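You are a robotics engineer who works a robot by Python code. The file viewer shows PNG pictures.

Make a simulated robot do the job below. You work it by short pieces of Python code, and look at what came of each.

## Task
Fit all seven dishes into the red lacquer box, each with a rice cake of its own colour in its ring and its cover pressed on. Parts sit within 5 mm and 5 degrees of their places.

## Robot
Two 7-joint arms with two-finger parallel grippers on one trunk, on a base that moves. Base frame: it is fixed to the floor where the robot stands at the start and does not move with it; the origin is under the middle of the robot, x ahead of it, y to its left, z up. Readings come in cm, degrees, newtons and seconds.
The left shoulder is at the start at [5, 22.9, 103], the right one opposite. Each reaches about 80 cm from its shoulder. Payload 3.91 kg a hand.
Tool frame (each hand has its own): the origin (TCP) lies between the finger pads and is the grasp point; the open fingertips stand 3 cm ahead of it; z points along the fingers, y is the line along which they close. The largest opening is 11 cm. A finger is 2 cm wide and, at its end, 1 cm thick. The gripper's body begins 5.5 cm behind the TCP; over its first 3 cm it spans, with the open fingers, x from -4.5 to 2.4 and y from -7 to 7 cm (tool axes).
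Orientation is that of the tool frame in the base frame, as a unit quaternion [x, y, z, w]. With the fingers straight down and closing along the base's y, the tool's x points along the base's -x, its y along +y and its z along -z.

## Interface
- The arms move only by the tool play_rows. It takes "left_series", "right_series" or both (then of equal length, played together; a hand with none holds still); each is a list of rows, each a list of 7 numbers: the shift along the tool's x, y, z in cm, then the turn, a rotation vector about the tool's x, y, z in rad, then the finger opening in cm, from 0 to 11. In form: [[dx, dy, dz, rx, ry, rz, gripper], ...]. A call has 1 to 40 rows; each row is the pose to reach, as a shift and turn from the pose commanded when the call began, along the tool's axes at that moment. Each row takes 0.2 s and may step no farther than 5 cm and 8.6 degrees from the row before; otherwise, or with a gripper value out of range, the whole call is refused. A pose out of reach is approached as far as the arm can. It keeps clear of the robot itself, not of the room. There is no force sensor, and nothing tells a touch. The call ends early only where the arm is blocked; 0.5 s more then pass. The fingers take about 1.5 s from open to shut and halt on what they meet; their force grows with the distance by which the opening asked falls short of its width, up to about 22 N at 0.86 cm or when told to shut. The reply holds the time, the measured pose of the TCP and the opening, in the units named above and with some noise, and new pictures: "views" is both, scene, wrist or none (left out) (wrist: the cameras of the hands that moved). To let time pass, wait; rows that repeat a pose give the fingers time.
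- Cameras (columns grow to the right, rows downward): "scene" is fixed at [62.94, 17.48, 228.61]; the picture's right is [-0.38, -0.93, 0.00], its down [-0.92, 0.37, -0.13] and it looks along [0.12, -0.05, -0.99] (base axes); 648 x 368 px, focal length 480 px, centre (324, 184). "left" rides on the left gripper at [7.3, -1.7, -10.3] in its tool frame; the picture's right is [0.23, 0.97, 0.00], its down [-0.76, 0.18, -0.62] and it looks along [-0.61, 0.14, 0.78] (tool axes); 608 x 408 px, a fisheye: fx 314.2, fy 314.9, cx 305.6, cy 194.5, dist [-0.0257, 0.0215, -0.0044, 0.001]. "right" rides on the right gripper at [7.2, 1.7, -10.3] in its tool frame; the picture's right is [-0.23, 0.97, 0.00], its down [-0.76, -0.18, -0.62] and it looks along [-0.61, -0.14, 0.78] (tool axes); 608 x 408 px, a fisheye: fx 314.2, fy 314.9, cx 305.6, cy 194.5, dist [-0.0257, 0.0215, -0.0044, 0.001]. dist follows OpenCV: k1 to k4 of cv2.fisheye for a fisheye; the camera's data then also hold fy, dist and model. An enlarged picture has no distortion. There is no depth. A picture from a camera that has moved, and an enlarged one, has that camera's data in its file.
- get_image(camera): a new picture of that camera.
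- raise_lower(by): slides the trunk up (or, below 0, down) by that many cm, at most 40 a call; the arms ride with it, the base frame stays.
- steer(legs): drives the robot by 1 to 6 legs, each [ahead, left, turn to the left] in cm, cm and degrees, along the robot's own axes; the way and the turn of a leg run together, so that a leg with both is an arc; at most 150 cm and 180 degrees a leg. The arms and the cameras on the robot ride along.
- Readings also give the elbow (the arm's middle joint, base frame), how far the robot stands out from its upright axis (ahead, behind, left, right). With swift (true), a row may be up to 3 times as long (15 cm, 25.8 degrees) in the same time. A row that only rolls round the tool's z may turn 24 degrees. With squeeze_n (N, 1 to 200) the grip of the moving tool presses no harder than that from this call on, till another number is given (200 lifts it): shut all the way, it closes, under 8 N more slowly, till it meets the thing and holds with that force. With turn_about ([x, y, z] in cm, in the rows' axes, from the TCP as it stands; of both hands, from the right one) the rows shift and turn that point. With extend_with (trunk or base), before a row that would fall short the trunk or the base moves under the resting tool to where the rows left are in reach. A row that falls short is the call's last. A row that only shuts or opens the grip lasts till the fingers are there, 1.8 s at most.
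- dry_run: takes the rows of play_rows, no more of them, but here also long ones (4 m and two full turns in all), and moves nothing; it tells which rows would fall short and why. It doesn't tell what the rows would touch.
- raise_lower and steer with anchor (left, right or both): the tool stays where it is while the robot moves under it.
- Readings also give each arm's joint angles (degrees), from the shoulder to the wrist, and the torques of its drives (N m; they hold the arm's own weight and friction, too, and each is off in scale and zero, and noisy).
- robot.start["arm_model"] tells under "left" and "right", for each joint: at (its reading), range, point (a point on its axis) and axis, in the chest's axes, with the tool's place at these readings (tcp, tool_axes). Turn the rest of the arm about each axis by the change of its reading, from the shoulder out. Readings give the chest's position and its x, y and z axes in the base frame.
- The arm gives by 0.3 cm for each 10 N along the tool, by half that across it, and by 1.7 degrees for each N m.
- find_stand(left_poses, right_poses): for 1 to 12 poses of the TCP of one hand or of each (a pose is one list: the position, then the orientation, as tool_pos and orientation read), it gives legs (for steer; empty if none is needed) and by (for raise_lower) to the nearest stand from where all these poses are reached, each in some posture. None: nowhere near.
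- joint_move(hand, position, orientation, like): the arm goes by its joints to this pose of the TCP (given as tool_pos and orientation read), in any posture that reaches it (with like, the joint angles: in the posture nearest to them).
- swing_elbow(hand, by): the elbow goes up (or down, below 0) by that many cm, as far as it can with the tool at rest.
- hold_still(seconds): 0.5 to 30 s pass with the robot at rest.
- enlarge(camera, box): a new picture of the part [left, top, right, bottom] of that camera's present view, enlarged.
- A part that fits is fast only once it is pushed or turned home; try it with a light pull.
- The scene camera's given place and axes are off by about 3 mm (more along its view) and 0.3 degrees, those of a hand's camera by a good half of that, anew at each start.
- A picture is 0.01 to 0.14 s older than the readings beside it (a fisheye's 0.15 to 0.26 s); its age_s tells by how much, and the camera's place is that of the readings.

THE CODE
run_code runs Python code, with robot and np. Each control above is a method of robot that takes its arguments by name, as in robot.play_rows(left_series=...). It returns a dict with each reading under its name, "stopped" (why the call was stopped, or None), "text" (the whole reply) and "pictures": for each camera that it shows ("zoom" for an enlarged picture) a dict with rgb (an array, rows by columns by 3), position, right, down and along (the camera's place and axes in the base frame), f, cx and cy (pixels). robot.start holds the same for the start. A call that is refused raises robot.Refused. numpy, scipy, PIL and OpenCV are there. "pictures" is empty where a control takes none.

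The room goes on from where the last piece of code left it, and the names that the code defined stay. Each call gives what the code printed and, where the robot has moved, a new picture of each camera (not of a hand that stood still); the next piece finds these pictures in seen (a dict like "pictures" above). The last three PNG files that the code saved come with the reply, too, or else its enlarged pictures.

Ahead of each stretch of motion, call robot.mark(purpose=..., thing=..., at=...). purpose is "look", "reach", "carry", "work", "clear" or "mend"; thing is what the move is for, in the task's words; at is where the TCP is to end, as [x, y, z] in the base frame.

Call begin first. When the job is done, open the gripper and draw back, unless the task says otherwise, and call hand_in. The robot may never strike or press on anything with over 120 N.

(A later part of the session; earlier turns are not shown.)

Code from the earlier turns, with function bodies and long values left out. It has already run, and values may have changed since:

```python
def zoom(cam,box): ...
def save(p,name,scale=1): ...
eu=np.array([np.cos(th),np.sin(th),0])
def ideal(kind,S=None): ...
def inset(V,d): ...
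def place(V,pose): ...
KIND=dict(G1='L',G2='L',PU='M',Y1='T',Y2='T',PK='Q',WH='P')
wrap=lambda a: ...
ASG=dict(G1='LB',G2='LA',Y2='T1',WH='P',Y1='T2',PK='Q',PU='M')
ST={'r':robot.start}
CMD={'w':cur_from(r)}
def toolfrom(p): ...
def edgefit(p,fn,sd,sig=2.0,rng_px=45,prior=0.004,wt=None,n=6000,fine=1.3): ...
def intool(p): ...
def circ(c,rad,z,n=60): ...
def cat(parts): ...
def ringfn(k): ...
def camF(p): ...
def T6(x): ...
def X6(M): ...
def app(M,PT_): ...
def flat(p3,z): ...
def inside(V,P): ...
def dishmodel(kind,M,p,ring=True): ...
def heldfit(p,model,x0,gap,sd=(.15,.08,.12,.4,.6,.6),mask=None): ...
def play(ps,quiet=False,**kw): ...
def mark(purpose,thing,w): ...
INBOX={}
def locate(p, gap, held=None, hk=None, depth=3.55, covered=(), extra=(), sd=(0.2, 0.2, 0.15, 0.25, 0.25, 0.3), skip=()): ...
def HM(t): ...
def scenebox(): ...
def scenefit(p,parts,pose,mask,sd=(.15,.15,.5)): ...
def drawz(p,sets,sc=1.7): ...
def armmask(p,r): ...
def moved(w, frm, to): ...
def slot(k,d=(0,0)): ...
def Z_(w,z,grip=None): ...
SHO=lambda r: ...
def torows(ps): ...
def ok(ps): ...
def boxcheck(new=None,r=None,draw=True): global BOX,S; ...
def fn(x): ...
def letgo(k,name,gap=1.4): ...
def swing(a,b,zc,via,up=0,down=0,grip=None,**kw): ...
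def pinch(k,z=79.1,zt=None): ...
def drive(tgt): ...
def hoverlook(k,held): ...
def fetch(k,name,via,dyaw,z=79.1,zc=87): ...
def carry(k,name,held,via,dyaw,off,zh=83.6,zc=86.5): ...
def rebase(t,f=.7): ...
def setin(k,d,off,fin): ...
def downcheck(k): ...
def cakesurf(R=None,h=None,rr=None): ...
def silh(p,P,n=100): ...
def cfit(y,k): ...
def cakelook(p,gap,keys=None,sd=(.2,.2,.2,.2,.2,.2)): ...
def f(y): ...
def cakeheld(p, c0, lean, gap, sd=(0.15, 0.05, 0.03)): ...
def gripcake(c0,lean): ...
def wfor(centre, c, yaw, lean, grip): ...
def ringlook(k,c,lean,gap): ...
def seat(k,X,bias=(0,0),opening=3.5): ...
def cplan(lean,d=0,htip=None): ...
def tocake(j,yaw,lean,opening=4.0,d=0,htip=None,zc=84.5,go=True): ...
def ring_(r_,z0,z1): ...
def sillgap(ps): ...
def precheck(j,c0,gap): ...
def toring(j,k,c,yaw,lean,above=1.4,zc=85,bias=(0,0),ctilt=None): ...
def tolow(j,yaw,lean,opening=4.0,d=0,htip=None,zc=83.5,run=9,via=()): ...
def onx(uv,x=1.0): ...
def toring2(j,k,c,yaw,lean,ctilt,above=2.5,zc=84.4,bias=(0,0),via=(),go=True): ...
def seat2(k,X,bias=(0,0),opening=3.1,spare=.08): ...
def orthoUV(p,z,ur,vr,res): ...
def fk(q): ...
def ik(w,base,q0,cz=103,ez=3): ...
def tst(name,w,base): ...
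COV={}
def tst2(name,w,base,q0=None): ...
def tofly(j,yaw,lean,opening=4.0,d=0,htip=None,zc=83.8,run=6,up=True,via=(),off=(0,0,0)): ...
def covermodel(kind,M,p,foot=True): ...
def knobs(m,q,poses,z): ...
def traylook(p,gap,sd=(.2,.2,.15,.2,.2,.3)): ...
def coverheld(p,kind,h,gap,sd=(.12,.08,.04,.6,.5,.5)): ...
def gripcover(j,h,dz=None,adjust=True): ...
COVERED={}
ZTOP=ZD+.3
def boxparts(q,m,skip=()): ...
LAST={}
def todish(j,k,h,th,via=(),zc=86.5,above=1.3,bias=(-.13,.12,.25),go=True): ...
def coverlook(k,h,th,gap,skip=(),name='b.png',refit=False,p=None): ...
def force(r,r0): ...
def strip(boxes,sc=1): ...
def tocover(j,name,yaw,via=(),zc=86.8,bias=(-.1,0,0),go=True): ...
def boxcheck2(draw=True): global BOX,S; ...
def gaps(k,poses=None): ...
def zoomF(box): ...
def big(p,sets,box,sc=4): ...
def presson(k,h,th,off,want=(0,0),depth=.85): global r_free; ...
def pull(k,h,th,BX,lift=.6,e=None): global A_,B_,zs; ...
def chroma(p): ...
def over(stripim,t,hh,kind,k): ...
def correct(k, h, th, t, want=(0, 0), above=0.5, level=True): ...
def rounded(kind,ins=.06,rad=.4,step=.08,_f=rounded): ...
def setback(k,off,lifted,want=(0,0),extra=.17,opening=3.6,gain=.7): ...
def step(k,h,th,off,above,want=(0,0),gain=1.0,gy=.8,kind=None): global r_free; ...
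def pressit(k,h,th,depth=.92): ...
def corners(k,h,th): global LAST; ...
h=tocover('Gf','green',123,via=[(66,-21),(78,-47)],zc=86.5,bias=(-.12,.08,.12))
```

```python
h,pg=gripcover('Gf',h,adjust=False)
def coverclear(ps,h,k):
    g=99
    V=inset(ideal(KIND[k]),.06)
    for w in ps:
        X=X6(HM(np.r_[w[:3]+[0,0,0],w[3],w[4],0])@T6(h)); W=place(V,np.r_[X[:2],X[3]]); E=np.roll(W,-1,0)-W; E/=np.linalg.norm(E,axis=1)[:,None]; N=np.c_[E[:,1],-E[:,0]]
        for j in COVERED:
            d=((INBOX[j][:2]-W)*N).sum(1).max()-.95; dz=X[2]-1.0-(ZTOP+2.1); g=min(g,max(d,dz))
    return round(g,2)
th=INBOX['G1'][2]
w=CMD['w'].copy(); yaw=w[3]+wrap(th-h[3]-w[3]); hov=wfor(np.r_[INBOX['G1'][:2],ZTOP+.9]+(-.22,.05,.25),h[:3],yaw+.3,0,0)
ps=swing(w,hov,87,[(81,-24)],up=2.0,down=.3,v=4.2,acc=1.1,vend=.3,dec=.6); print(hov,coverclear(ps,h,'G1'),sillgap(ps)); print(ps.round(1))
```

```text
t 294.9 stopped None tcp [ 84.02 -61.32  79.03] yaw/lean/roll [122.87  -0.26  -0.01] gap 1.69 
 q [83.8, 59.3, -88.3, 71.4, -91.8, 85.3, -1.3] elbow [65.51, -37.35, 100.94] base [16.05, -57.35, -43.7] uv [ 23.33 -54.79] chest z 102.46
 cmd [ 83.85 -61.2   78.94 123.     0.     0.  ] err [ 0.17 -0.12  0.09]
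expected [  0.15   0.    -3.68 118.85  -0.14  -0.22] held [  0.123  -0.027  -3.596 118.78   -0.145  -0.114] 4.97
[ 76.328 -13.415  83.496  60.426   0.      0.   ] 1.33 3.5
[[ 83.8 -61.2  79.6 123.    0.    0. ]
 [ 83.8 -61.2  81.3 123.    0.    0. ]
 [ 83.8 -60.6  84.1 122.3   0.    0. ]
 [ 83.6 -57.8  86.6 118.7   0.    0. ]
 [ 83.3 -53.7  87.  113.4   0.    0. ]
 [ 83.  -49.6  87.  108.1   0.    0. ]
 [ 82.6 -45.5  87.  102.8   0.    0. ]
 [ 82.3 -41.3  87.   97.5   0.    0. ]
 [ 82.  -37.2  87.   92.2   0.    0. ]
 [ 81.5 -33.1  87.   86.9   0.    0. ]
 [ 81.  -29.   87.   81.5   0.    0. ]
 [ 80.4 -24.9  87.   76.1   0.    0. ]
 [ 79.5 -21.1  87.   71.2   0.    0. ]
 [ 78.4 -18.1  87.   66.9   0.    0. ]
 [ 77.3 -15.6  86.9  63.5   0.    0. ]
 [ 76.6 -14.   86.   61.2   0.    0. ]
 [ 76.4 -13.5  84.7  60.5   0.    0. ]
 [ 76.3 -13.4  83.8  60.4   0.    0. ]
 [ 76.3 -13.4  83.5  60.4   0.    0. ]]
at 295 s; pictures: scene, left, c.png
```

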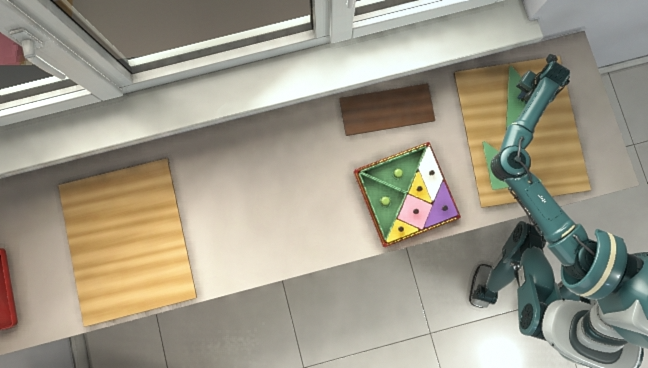

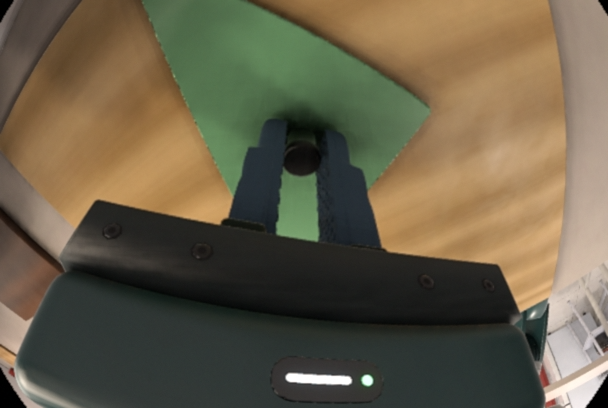

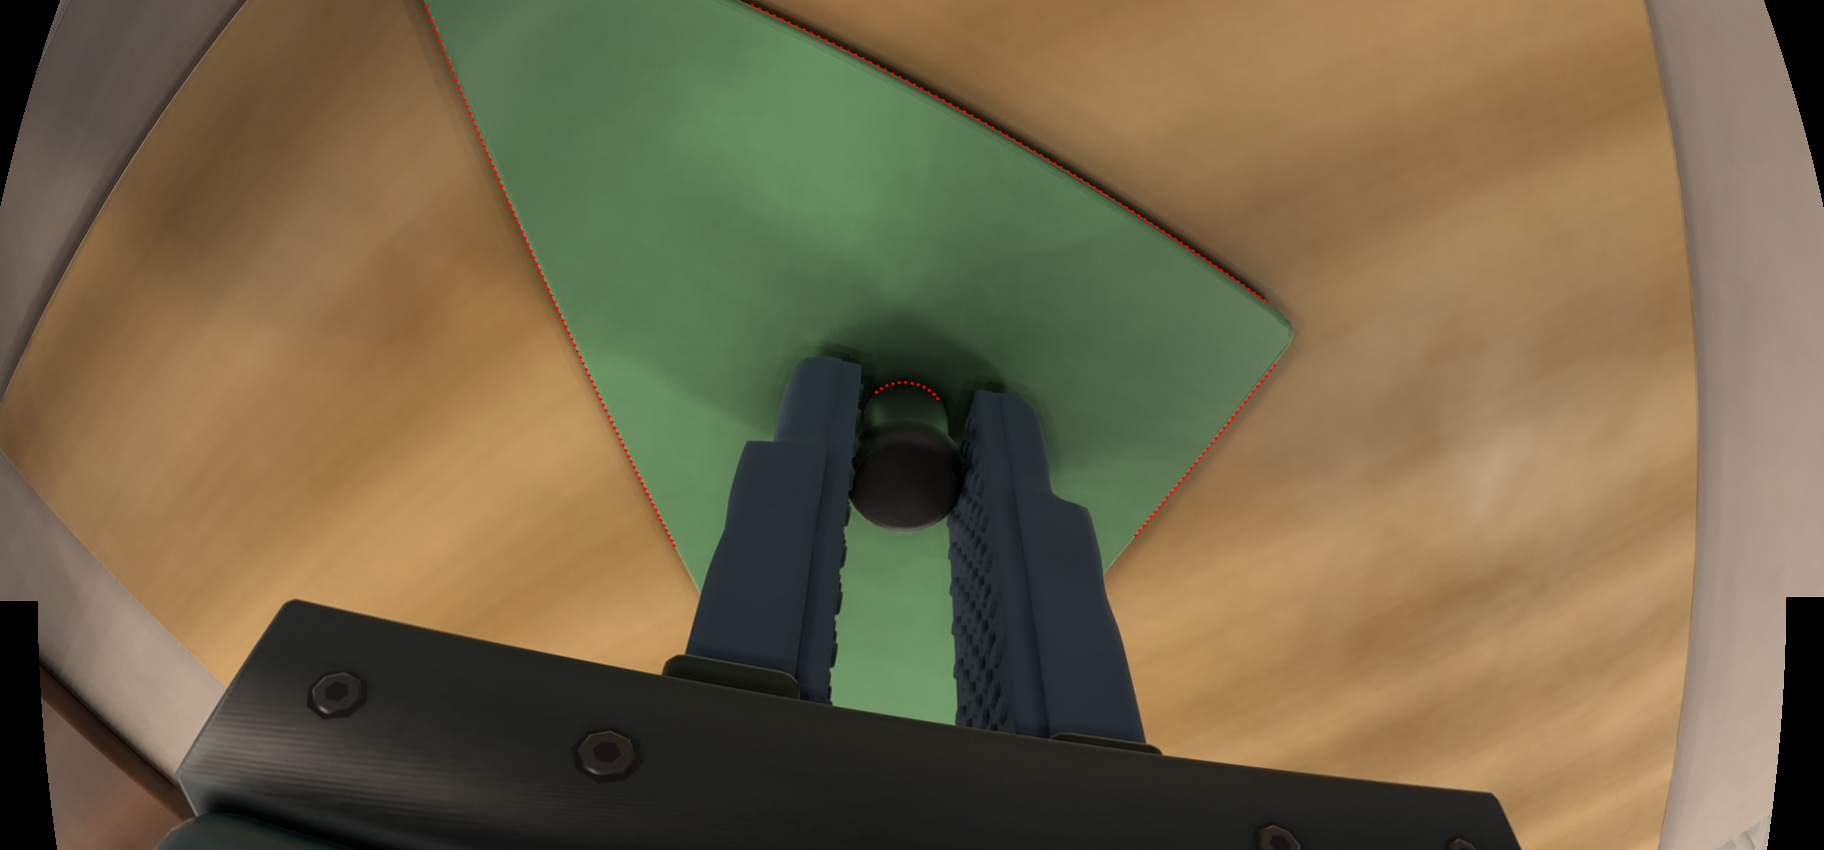

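```python
h,X,off=todish('Gf','G1',h,th,via=[(81,-24)],zc=87,above=1.0,bias=(-.18,.08,.25))
h2=corners('G1',h,th)
```

```text
to [ 76.37 -13.39  83.6   60.43   0.     0.  ] 19 rows; sill 3.5
[[ 83.8 -61.2  81.3 123.    0.    0. ]
 [ 83.8 -60.6  84.1 122.3   0.    0. ]
 [ 83.6 -57.8  86.6 118.7   0.    0. ]
 [ 83.3 -53.7  87.  113.4   0.    0. ]
 [ 83.  -49.6  87.  108.1   0.    0. ]
 [ 79.5 -21.2  87.   71.2   0.    0. ]
 [ 78.4 -18.1  87.   67.    0.    0. ]
 [ 77.4 -15.7  87.   63.6   0.    0. ]
 [ 76.6 -14.   86.1  61.3   0.    0. ]
 [ 76.4 -13.4  84.8  60.5   0.    0. ]
 [ 76.4 -13.4  83.9  60.4   0.    0. ]]
t 299.2 stopped None tcp [ 76.6  -13.42  83.21] yaw/lean/roll [60.51  0.02 -0.41] gap 1.68 
 q [94.0, 116.2, -90.5, 73.0, -92.3, 92.0, -119.0] elbow [46.72, -15.07, 101.36] base [16.05, -57.35, -43.7] uv [ 23.33 -54.79] chest z 102.0
 cmd [ 76.37 -13.39  83.6   60.43   0.     0.  ] err [ 0.23 -0.03 -0.39]
slip in the hand [-0.    0.01 -0.01 -0.01  0.14 -0.01] 3.47
tool [ 76.586 -13.524  83.321  60.578  -0.254  -0.453] 6.09 
cover off its seat: xy [ 0.055 -0.086] z 0.97 yaw 0.45 tilt [0.13 0.33]
refit [  0.121  -0.017  -3.602 118.742   0.     -0.054] 5.0 
 corners z [0.94 1.06 0.92] xy off [[0.05, -0.13], [0.13, -0.05], [-0.03, -0.05]]
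at 299 s; pictures: scene, left, b.png
```

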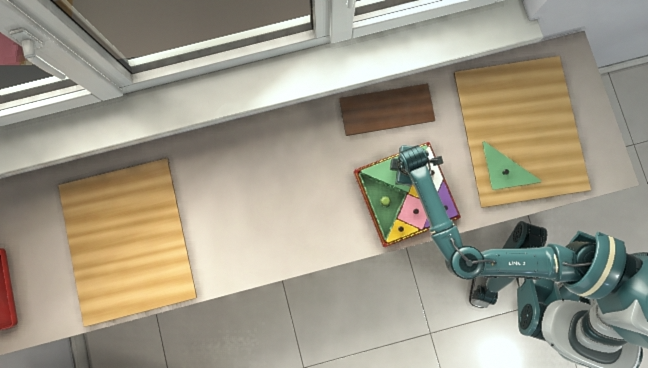

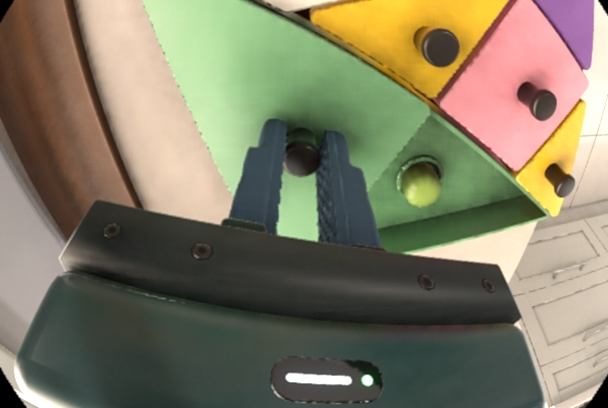

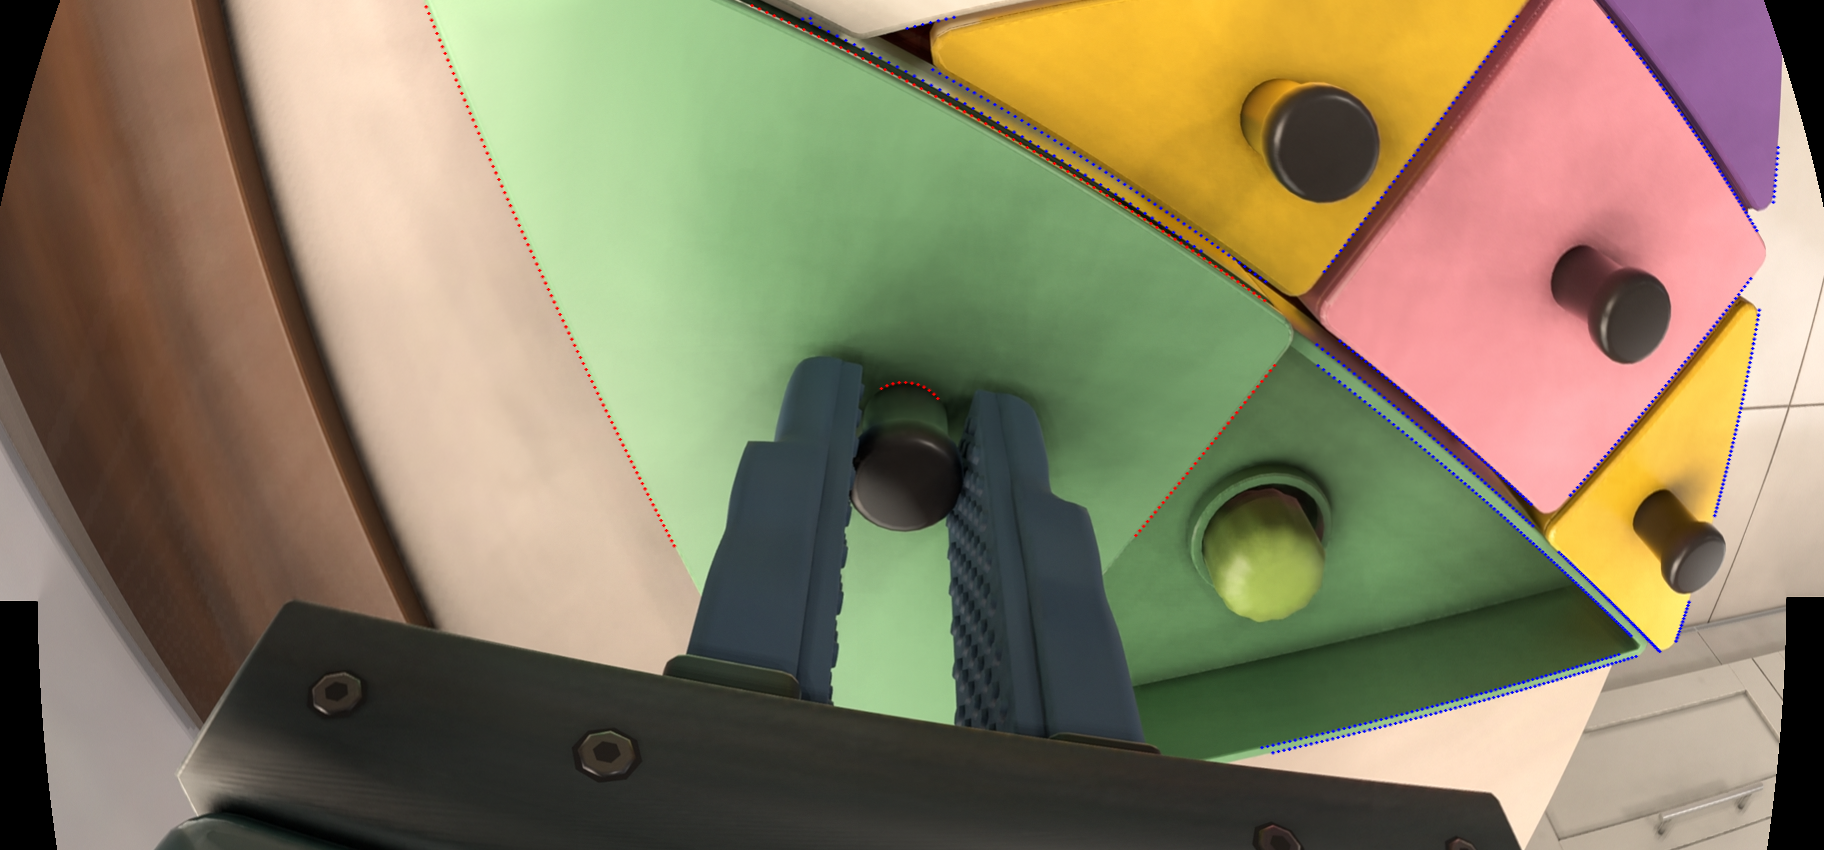

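```python
BX=[[250,0,310,60],[320,30,380,90],[390,70,450,130]]
ZM=[zoom('left',b) for b in BX]; save(over(strip(BX),LAST['t'],h,KIND['G1'],'G1'),'a.png')
```

```text
at 299 s; pictures: a.png
```

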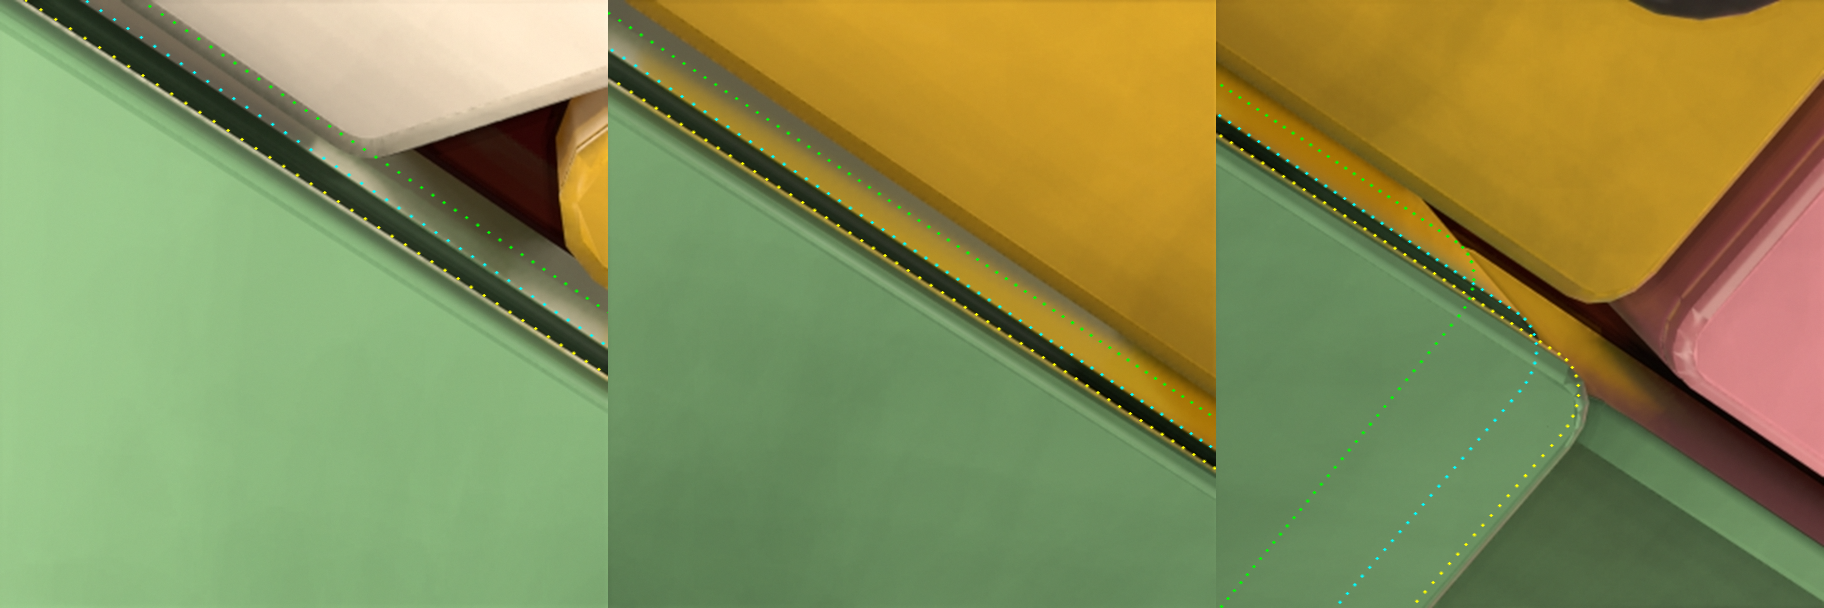

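```python
h=h2; h,X,off=step('G1',h,th,off,.45,want=(.035,.005),gain=1.0); h2=corners('G1',h,th)
```

```text
asked [-0.02  0.09 -0.52 -0.36] force [-2.1 -0.2  1.1  0.2 -0.3  0. ]
slip in the hand [ 0.01  0.01 -0.02 -0.01  0.06 -0.13] 4.3
tool [ 76.532 -13.375  82.876  60.112  -0.248  -0.428] 6.06 
cover off its seat: xy [-0.009  0.066] z 0.52 yaw -0.05 tilt [0.26 0.37]
refit [  0.127  -0.008  -3.618 118.77    0.055  -0.253] 5.4 
 corners z [0.47 0.56 0.5 ] xy off [[-0.01, 0.08], [-0.02, 0.07], [-0.01, 0.07]]
at 300 s; pictures: scene, left, b.png, a.png
```

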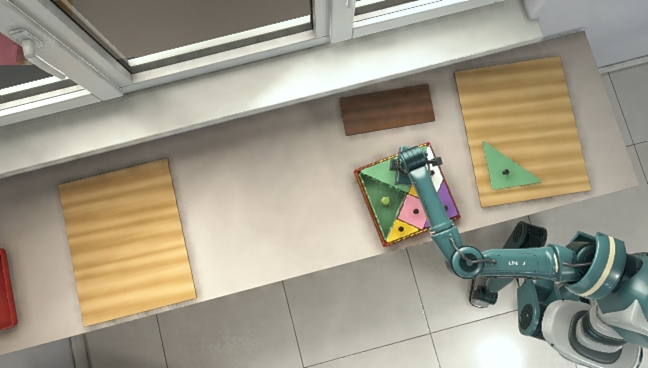

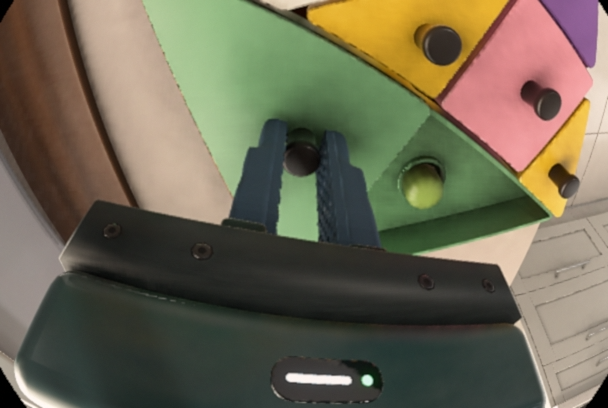

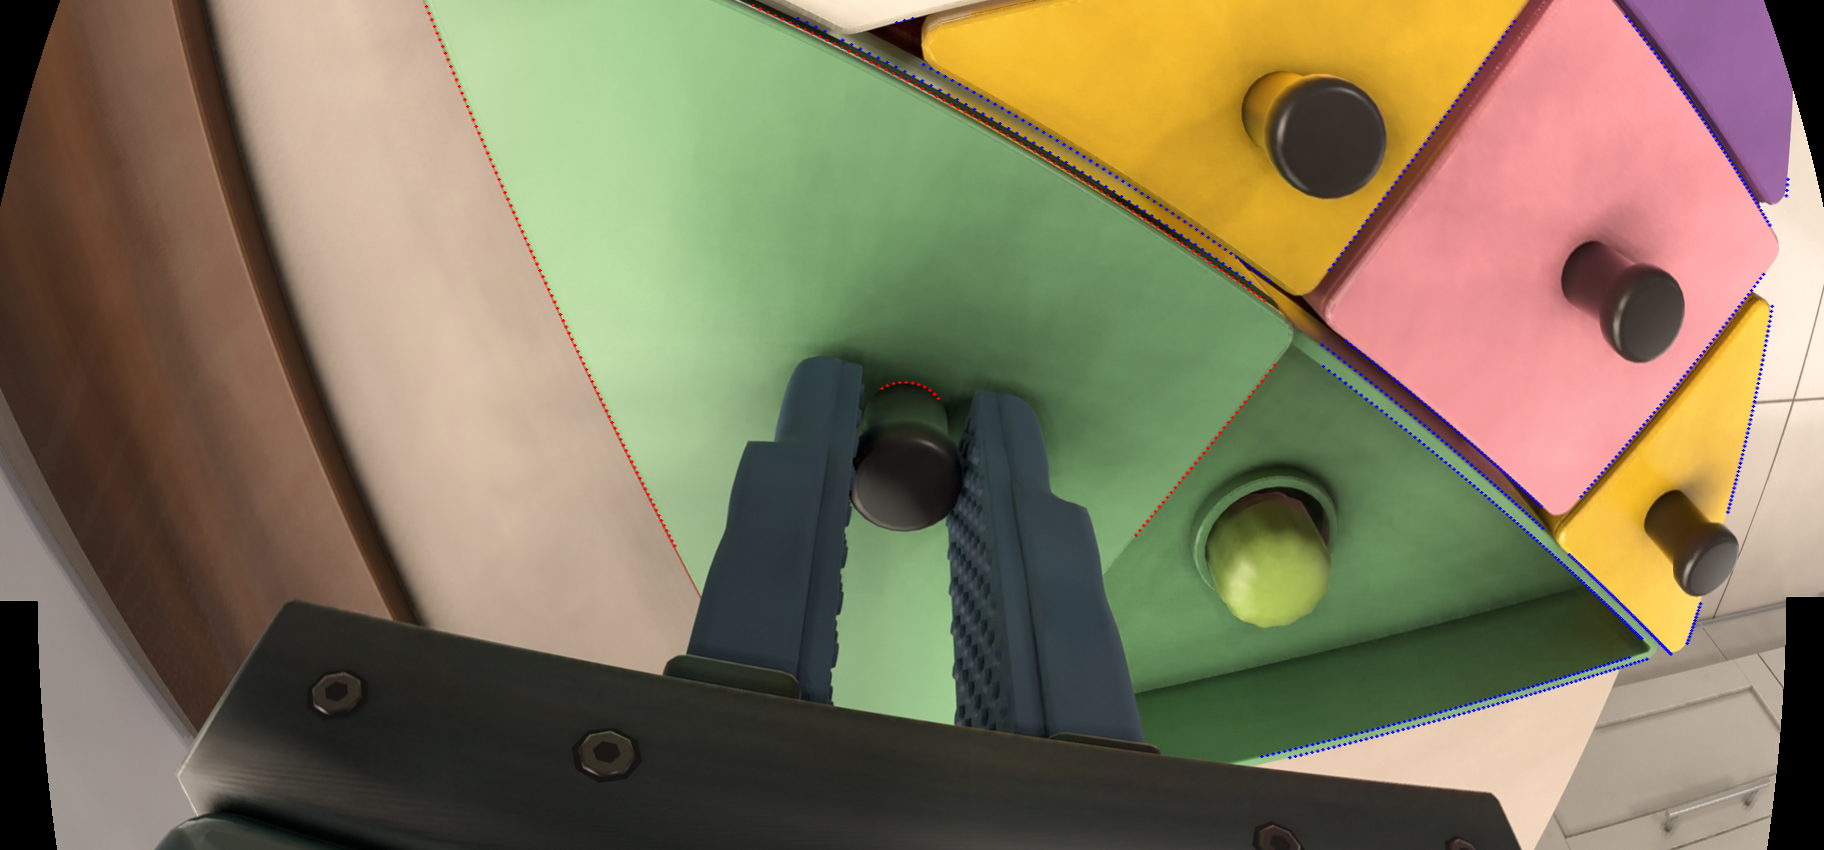

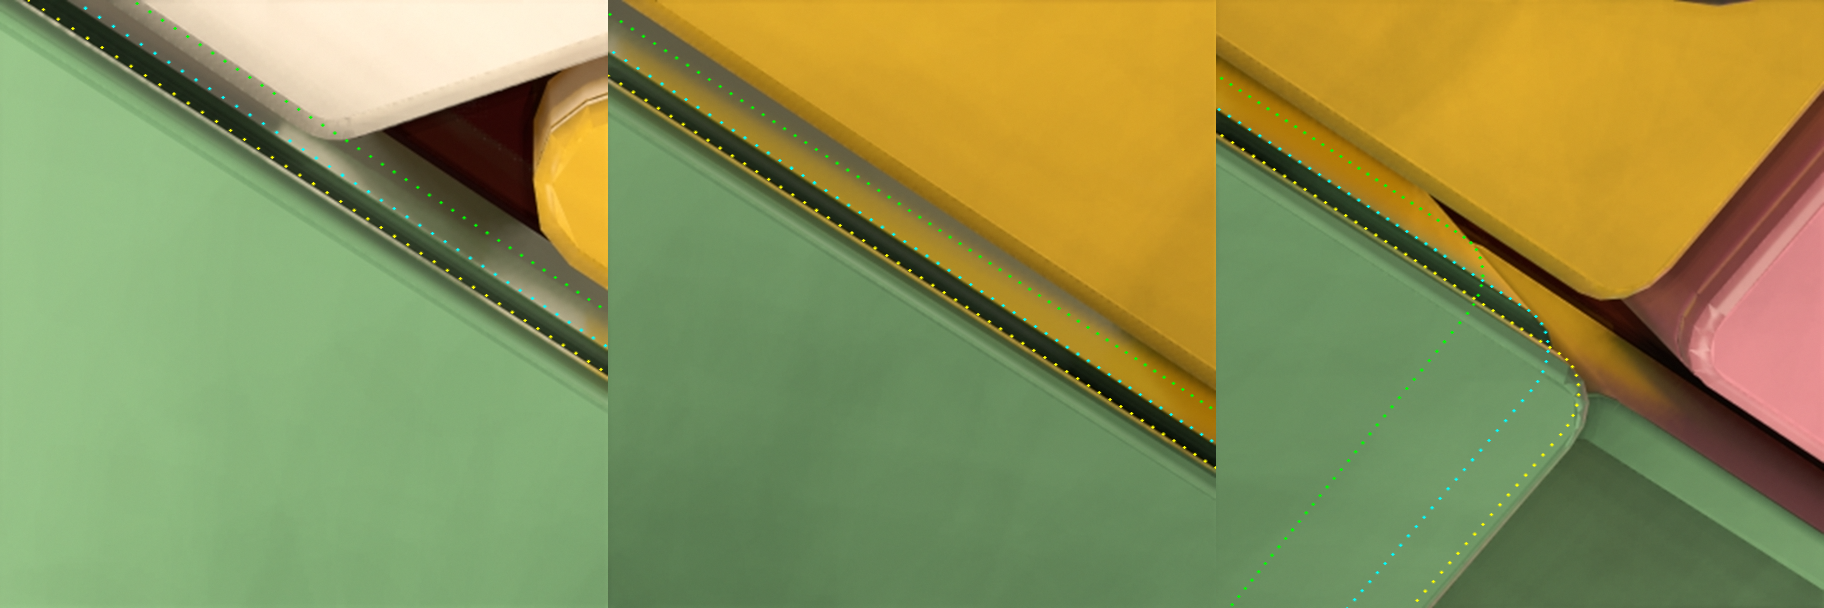

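```python
h,X,off=step('G1',h,th,off,.08,want=(.02,0),gain=.8); h2=corners('G1',h,th)
```

```text
asked [ 0.02 -0.05 -0.44  0.04] force [ 0.8 -0.2 -2.7  0.1  0.3 -0. ]
slip in the hand [ 0.12 -0.04  0.04  0.27  0.16  0.17] 4.45
tool [ 76.55  -13.354  82.528  60.191  -0.29   -0.518] 6.11 
cover off its seat: xy [0.013 0.083] z 0.18 yaw 0.03 tilt [0.31 0.45]
refit [  0.067  -0.01   -3.565 118.782   0.339  -0.144] 5.1 
 corners z [0.14 0.33 0.2 ] xy off [[-0.02, 0.03], [-0.01, 0.05], [-0.03, 0.05]]
at 301 s; pictures: scene, left, b.png, a.png
```

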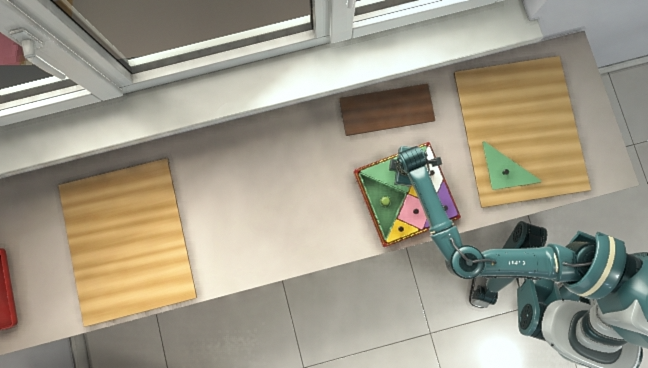

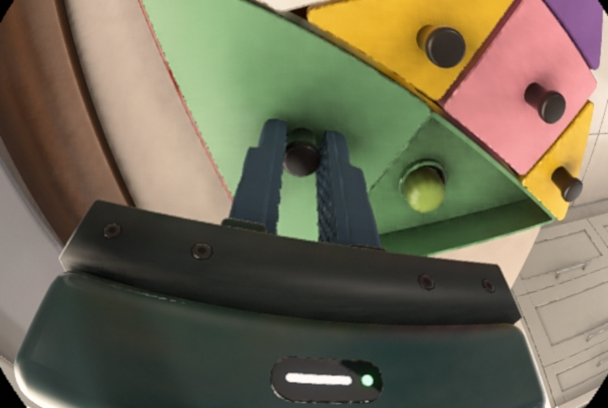

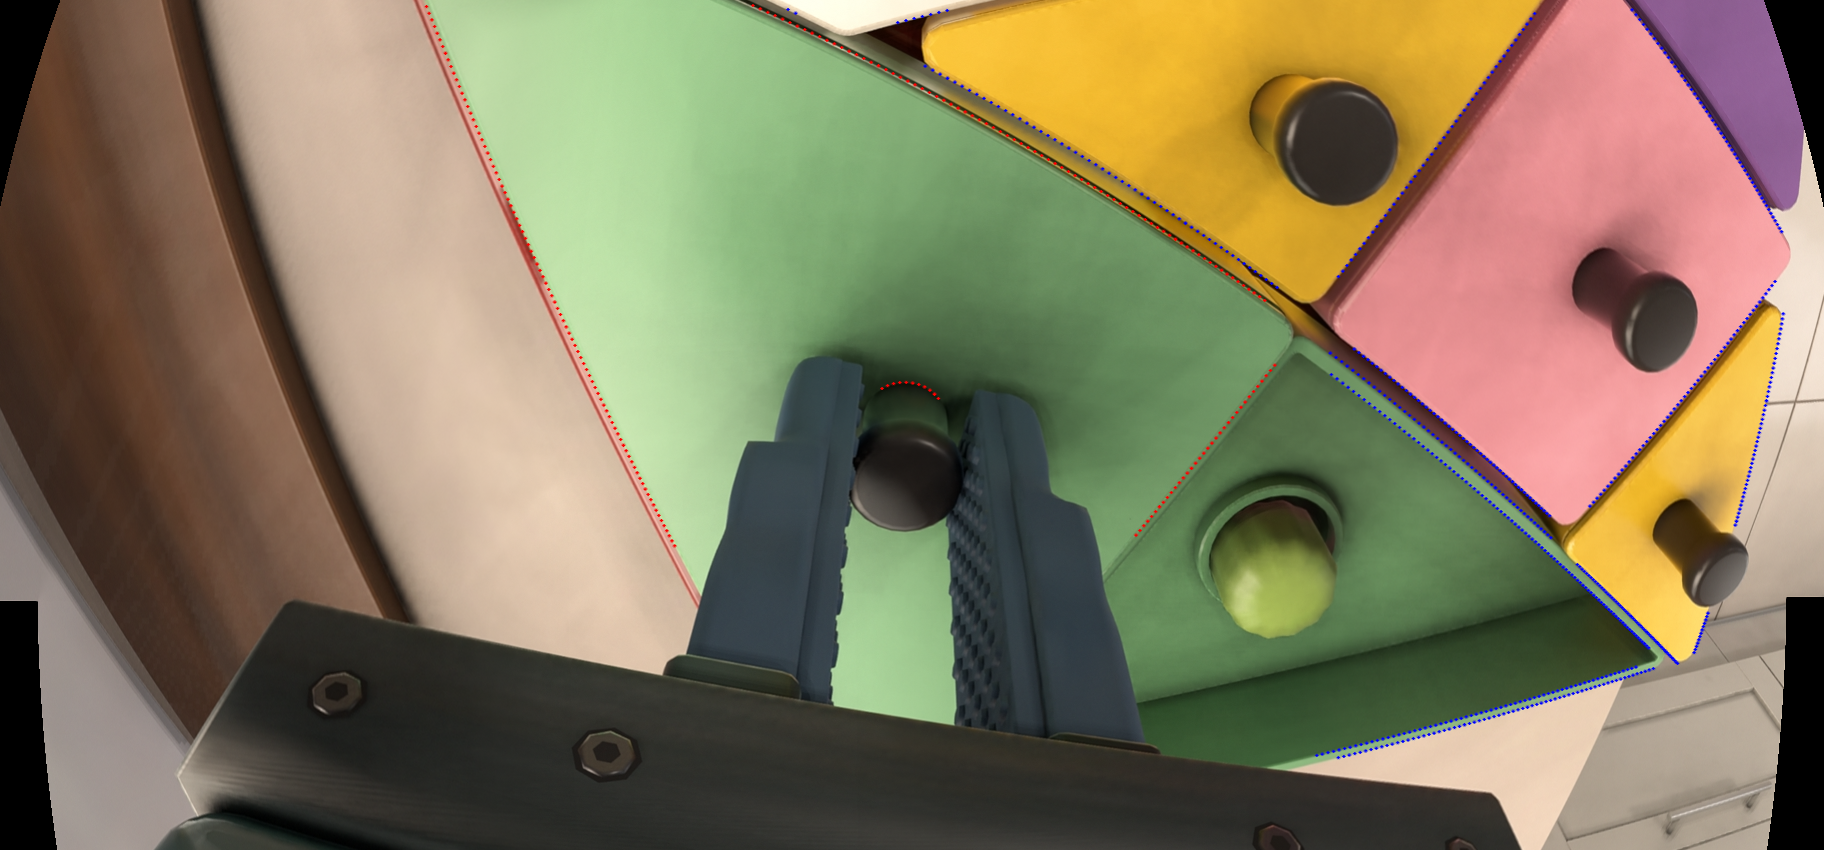

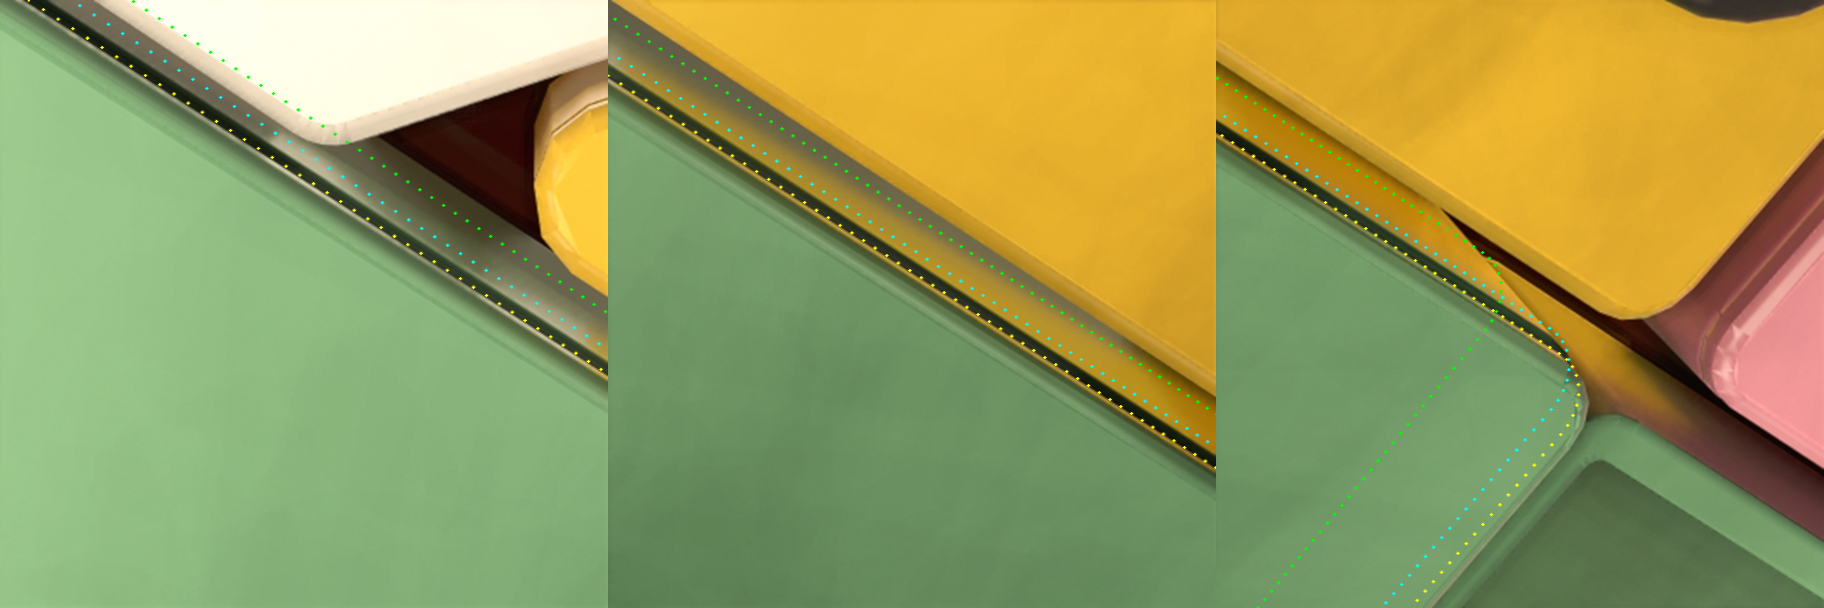

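```python
h,X,off=step('G1',h,th,off,-.05,want=(.05,.02),gain=1.0); h2=corners('G1',h,th)
```

```text
asked [ 0.04 -0.06 -0.23 -0.02] force [-1.8 -1.1 -2.9  0.3 -0.  -0.1]
slip in the hand [ 0.01  0.01 -0.02 -0.04 -0.05  0.1 ] 4.53
tool [ 76.596 -13.475  82.365  60.198  -0.22   -0.319] 6.08 
cover off its seat: xy [ 0.05  -0.028] z 0.01 yaw 0.04 tilt [0.17 0.29]
refit [  0.149  -0.014  -3.639 118.877  -0.33   -0.14 ] 4.6 
 corners z [-0.01  0.   -0.08] xy off [[0.06, -0.02], [0.09, 0.01], [0.03, 0.01]]
at 302 s; pictures: scene, b.png, a.png
```

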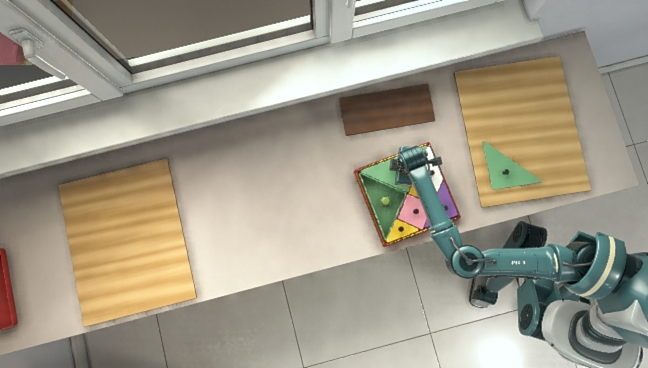

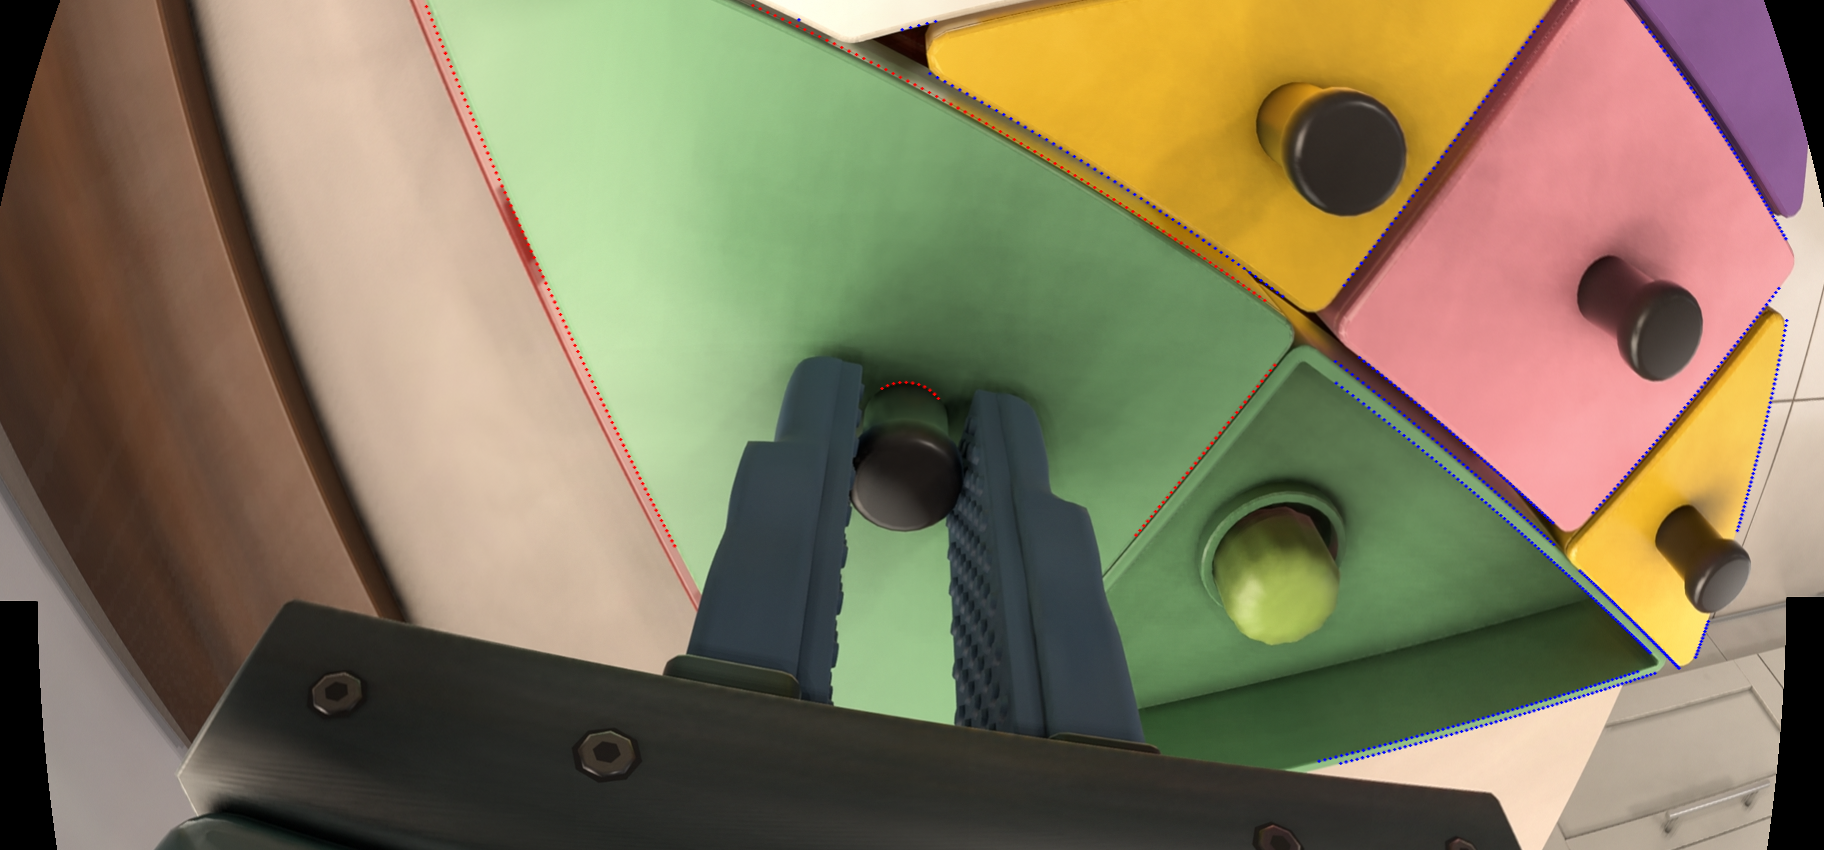

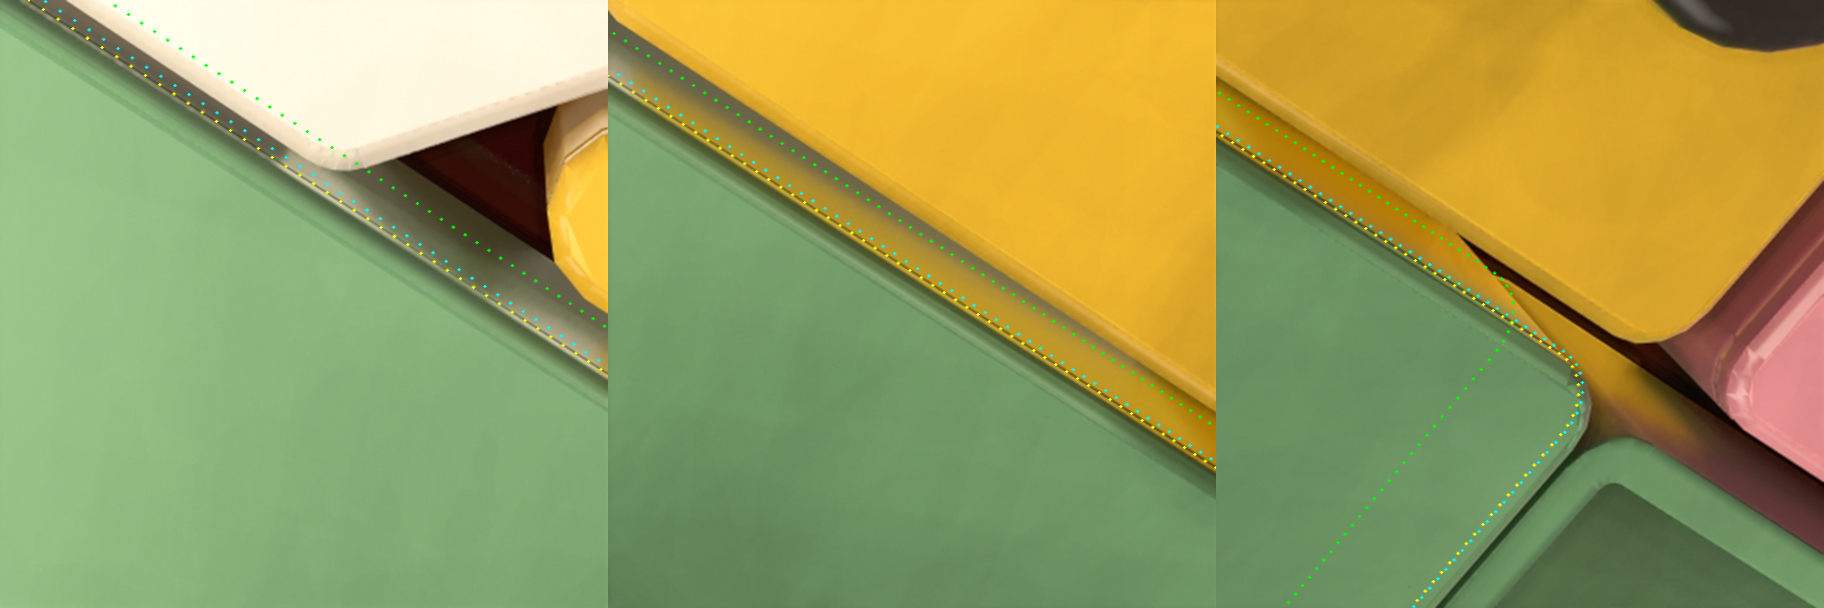

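```python
h,X,off=pressit('G1',h,th,depth=1.0); zp=LAST['t'][2]; save(over(strip(BX),LAST['t'],h,KIND['G1'],'G1'),'a.png'); h2=corners('G1',h,th)
```

```text
pressed: force [  1.8  -3.4 -23.6   0.1  -0.    0. ]
slip in the hand [ 0.1  -0.03  0.11 -0.26  0.09  0.19] 5.15
tool [ 76.578 -13.484  82.344  60.291   0.085  -0.788] 5.96 
cover off its seat: xy [ 0.067 -0.036] z -0.01 yaw 0.13 tilt [0.73 0.25]
sank by 0.02
refit [  0.143  -0.01   -3.608 118.812  -1.025  -0.211] 4.7 
 corners z [ 0.02 -0.02 -0.05] xy off [[0.07, -0.03], [0.11, 0.0], [0.04, 0.0]]
at 303 s; pictures: scene, c.png, a.png
```

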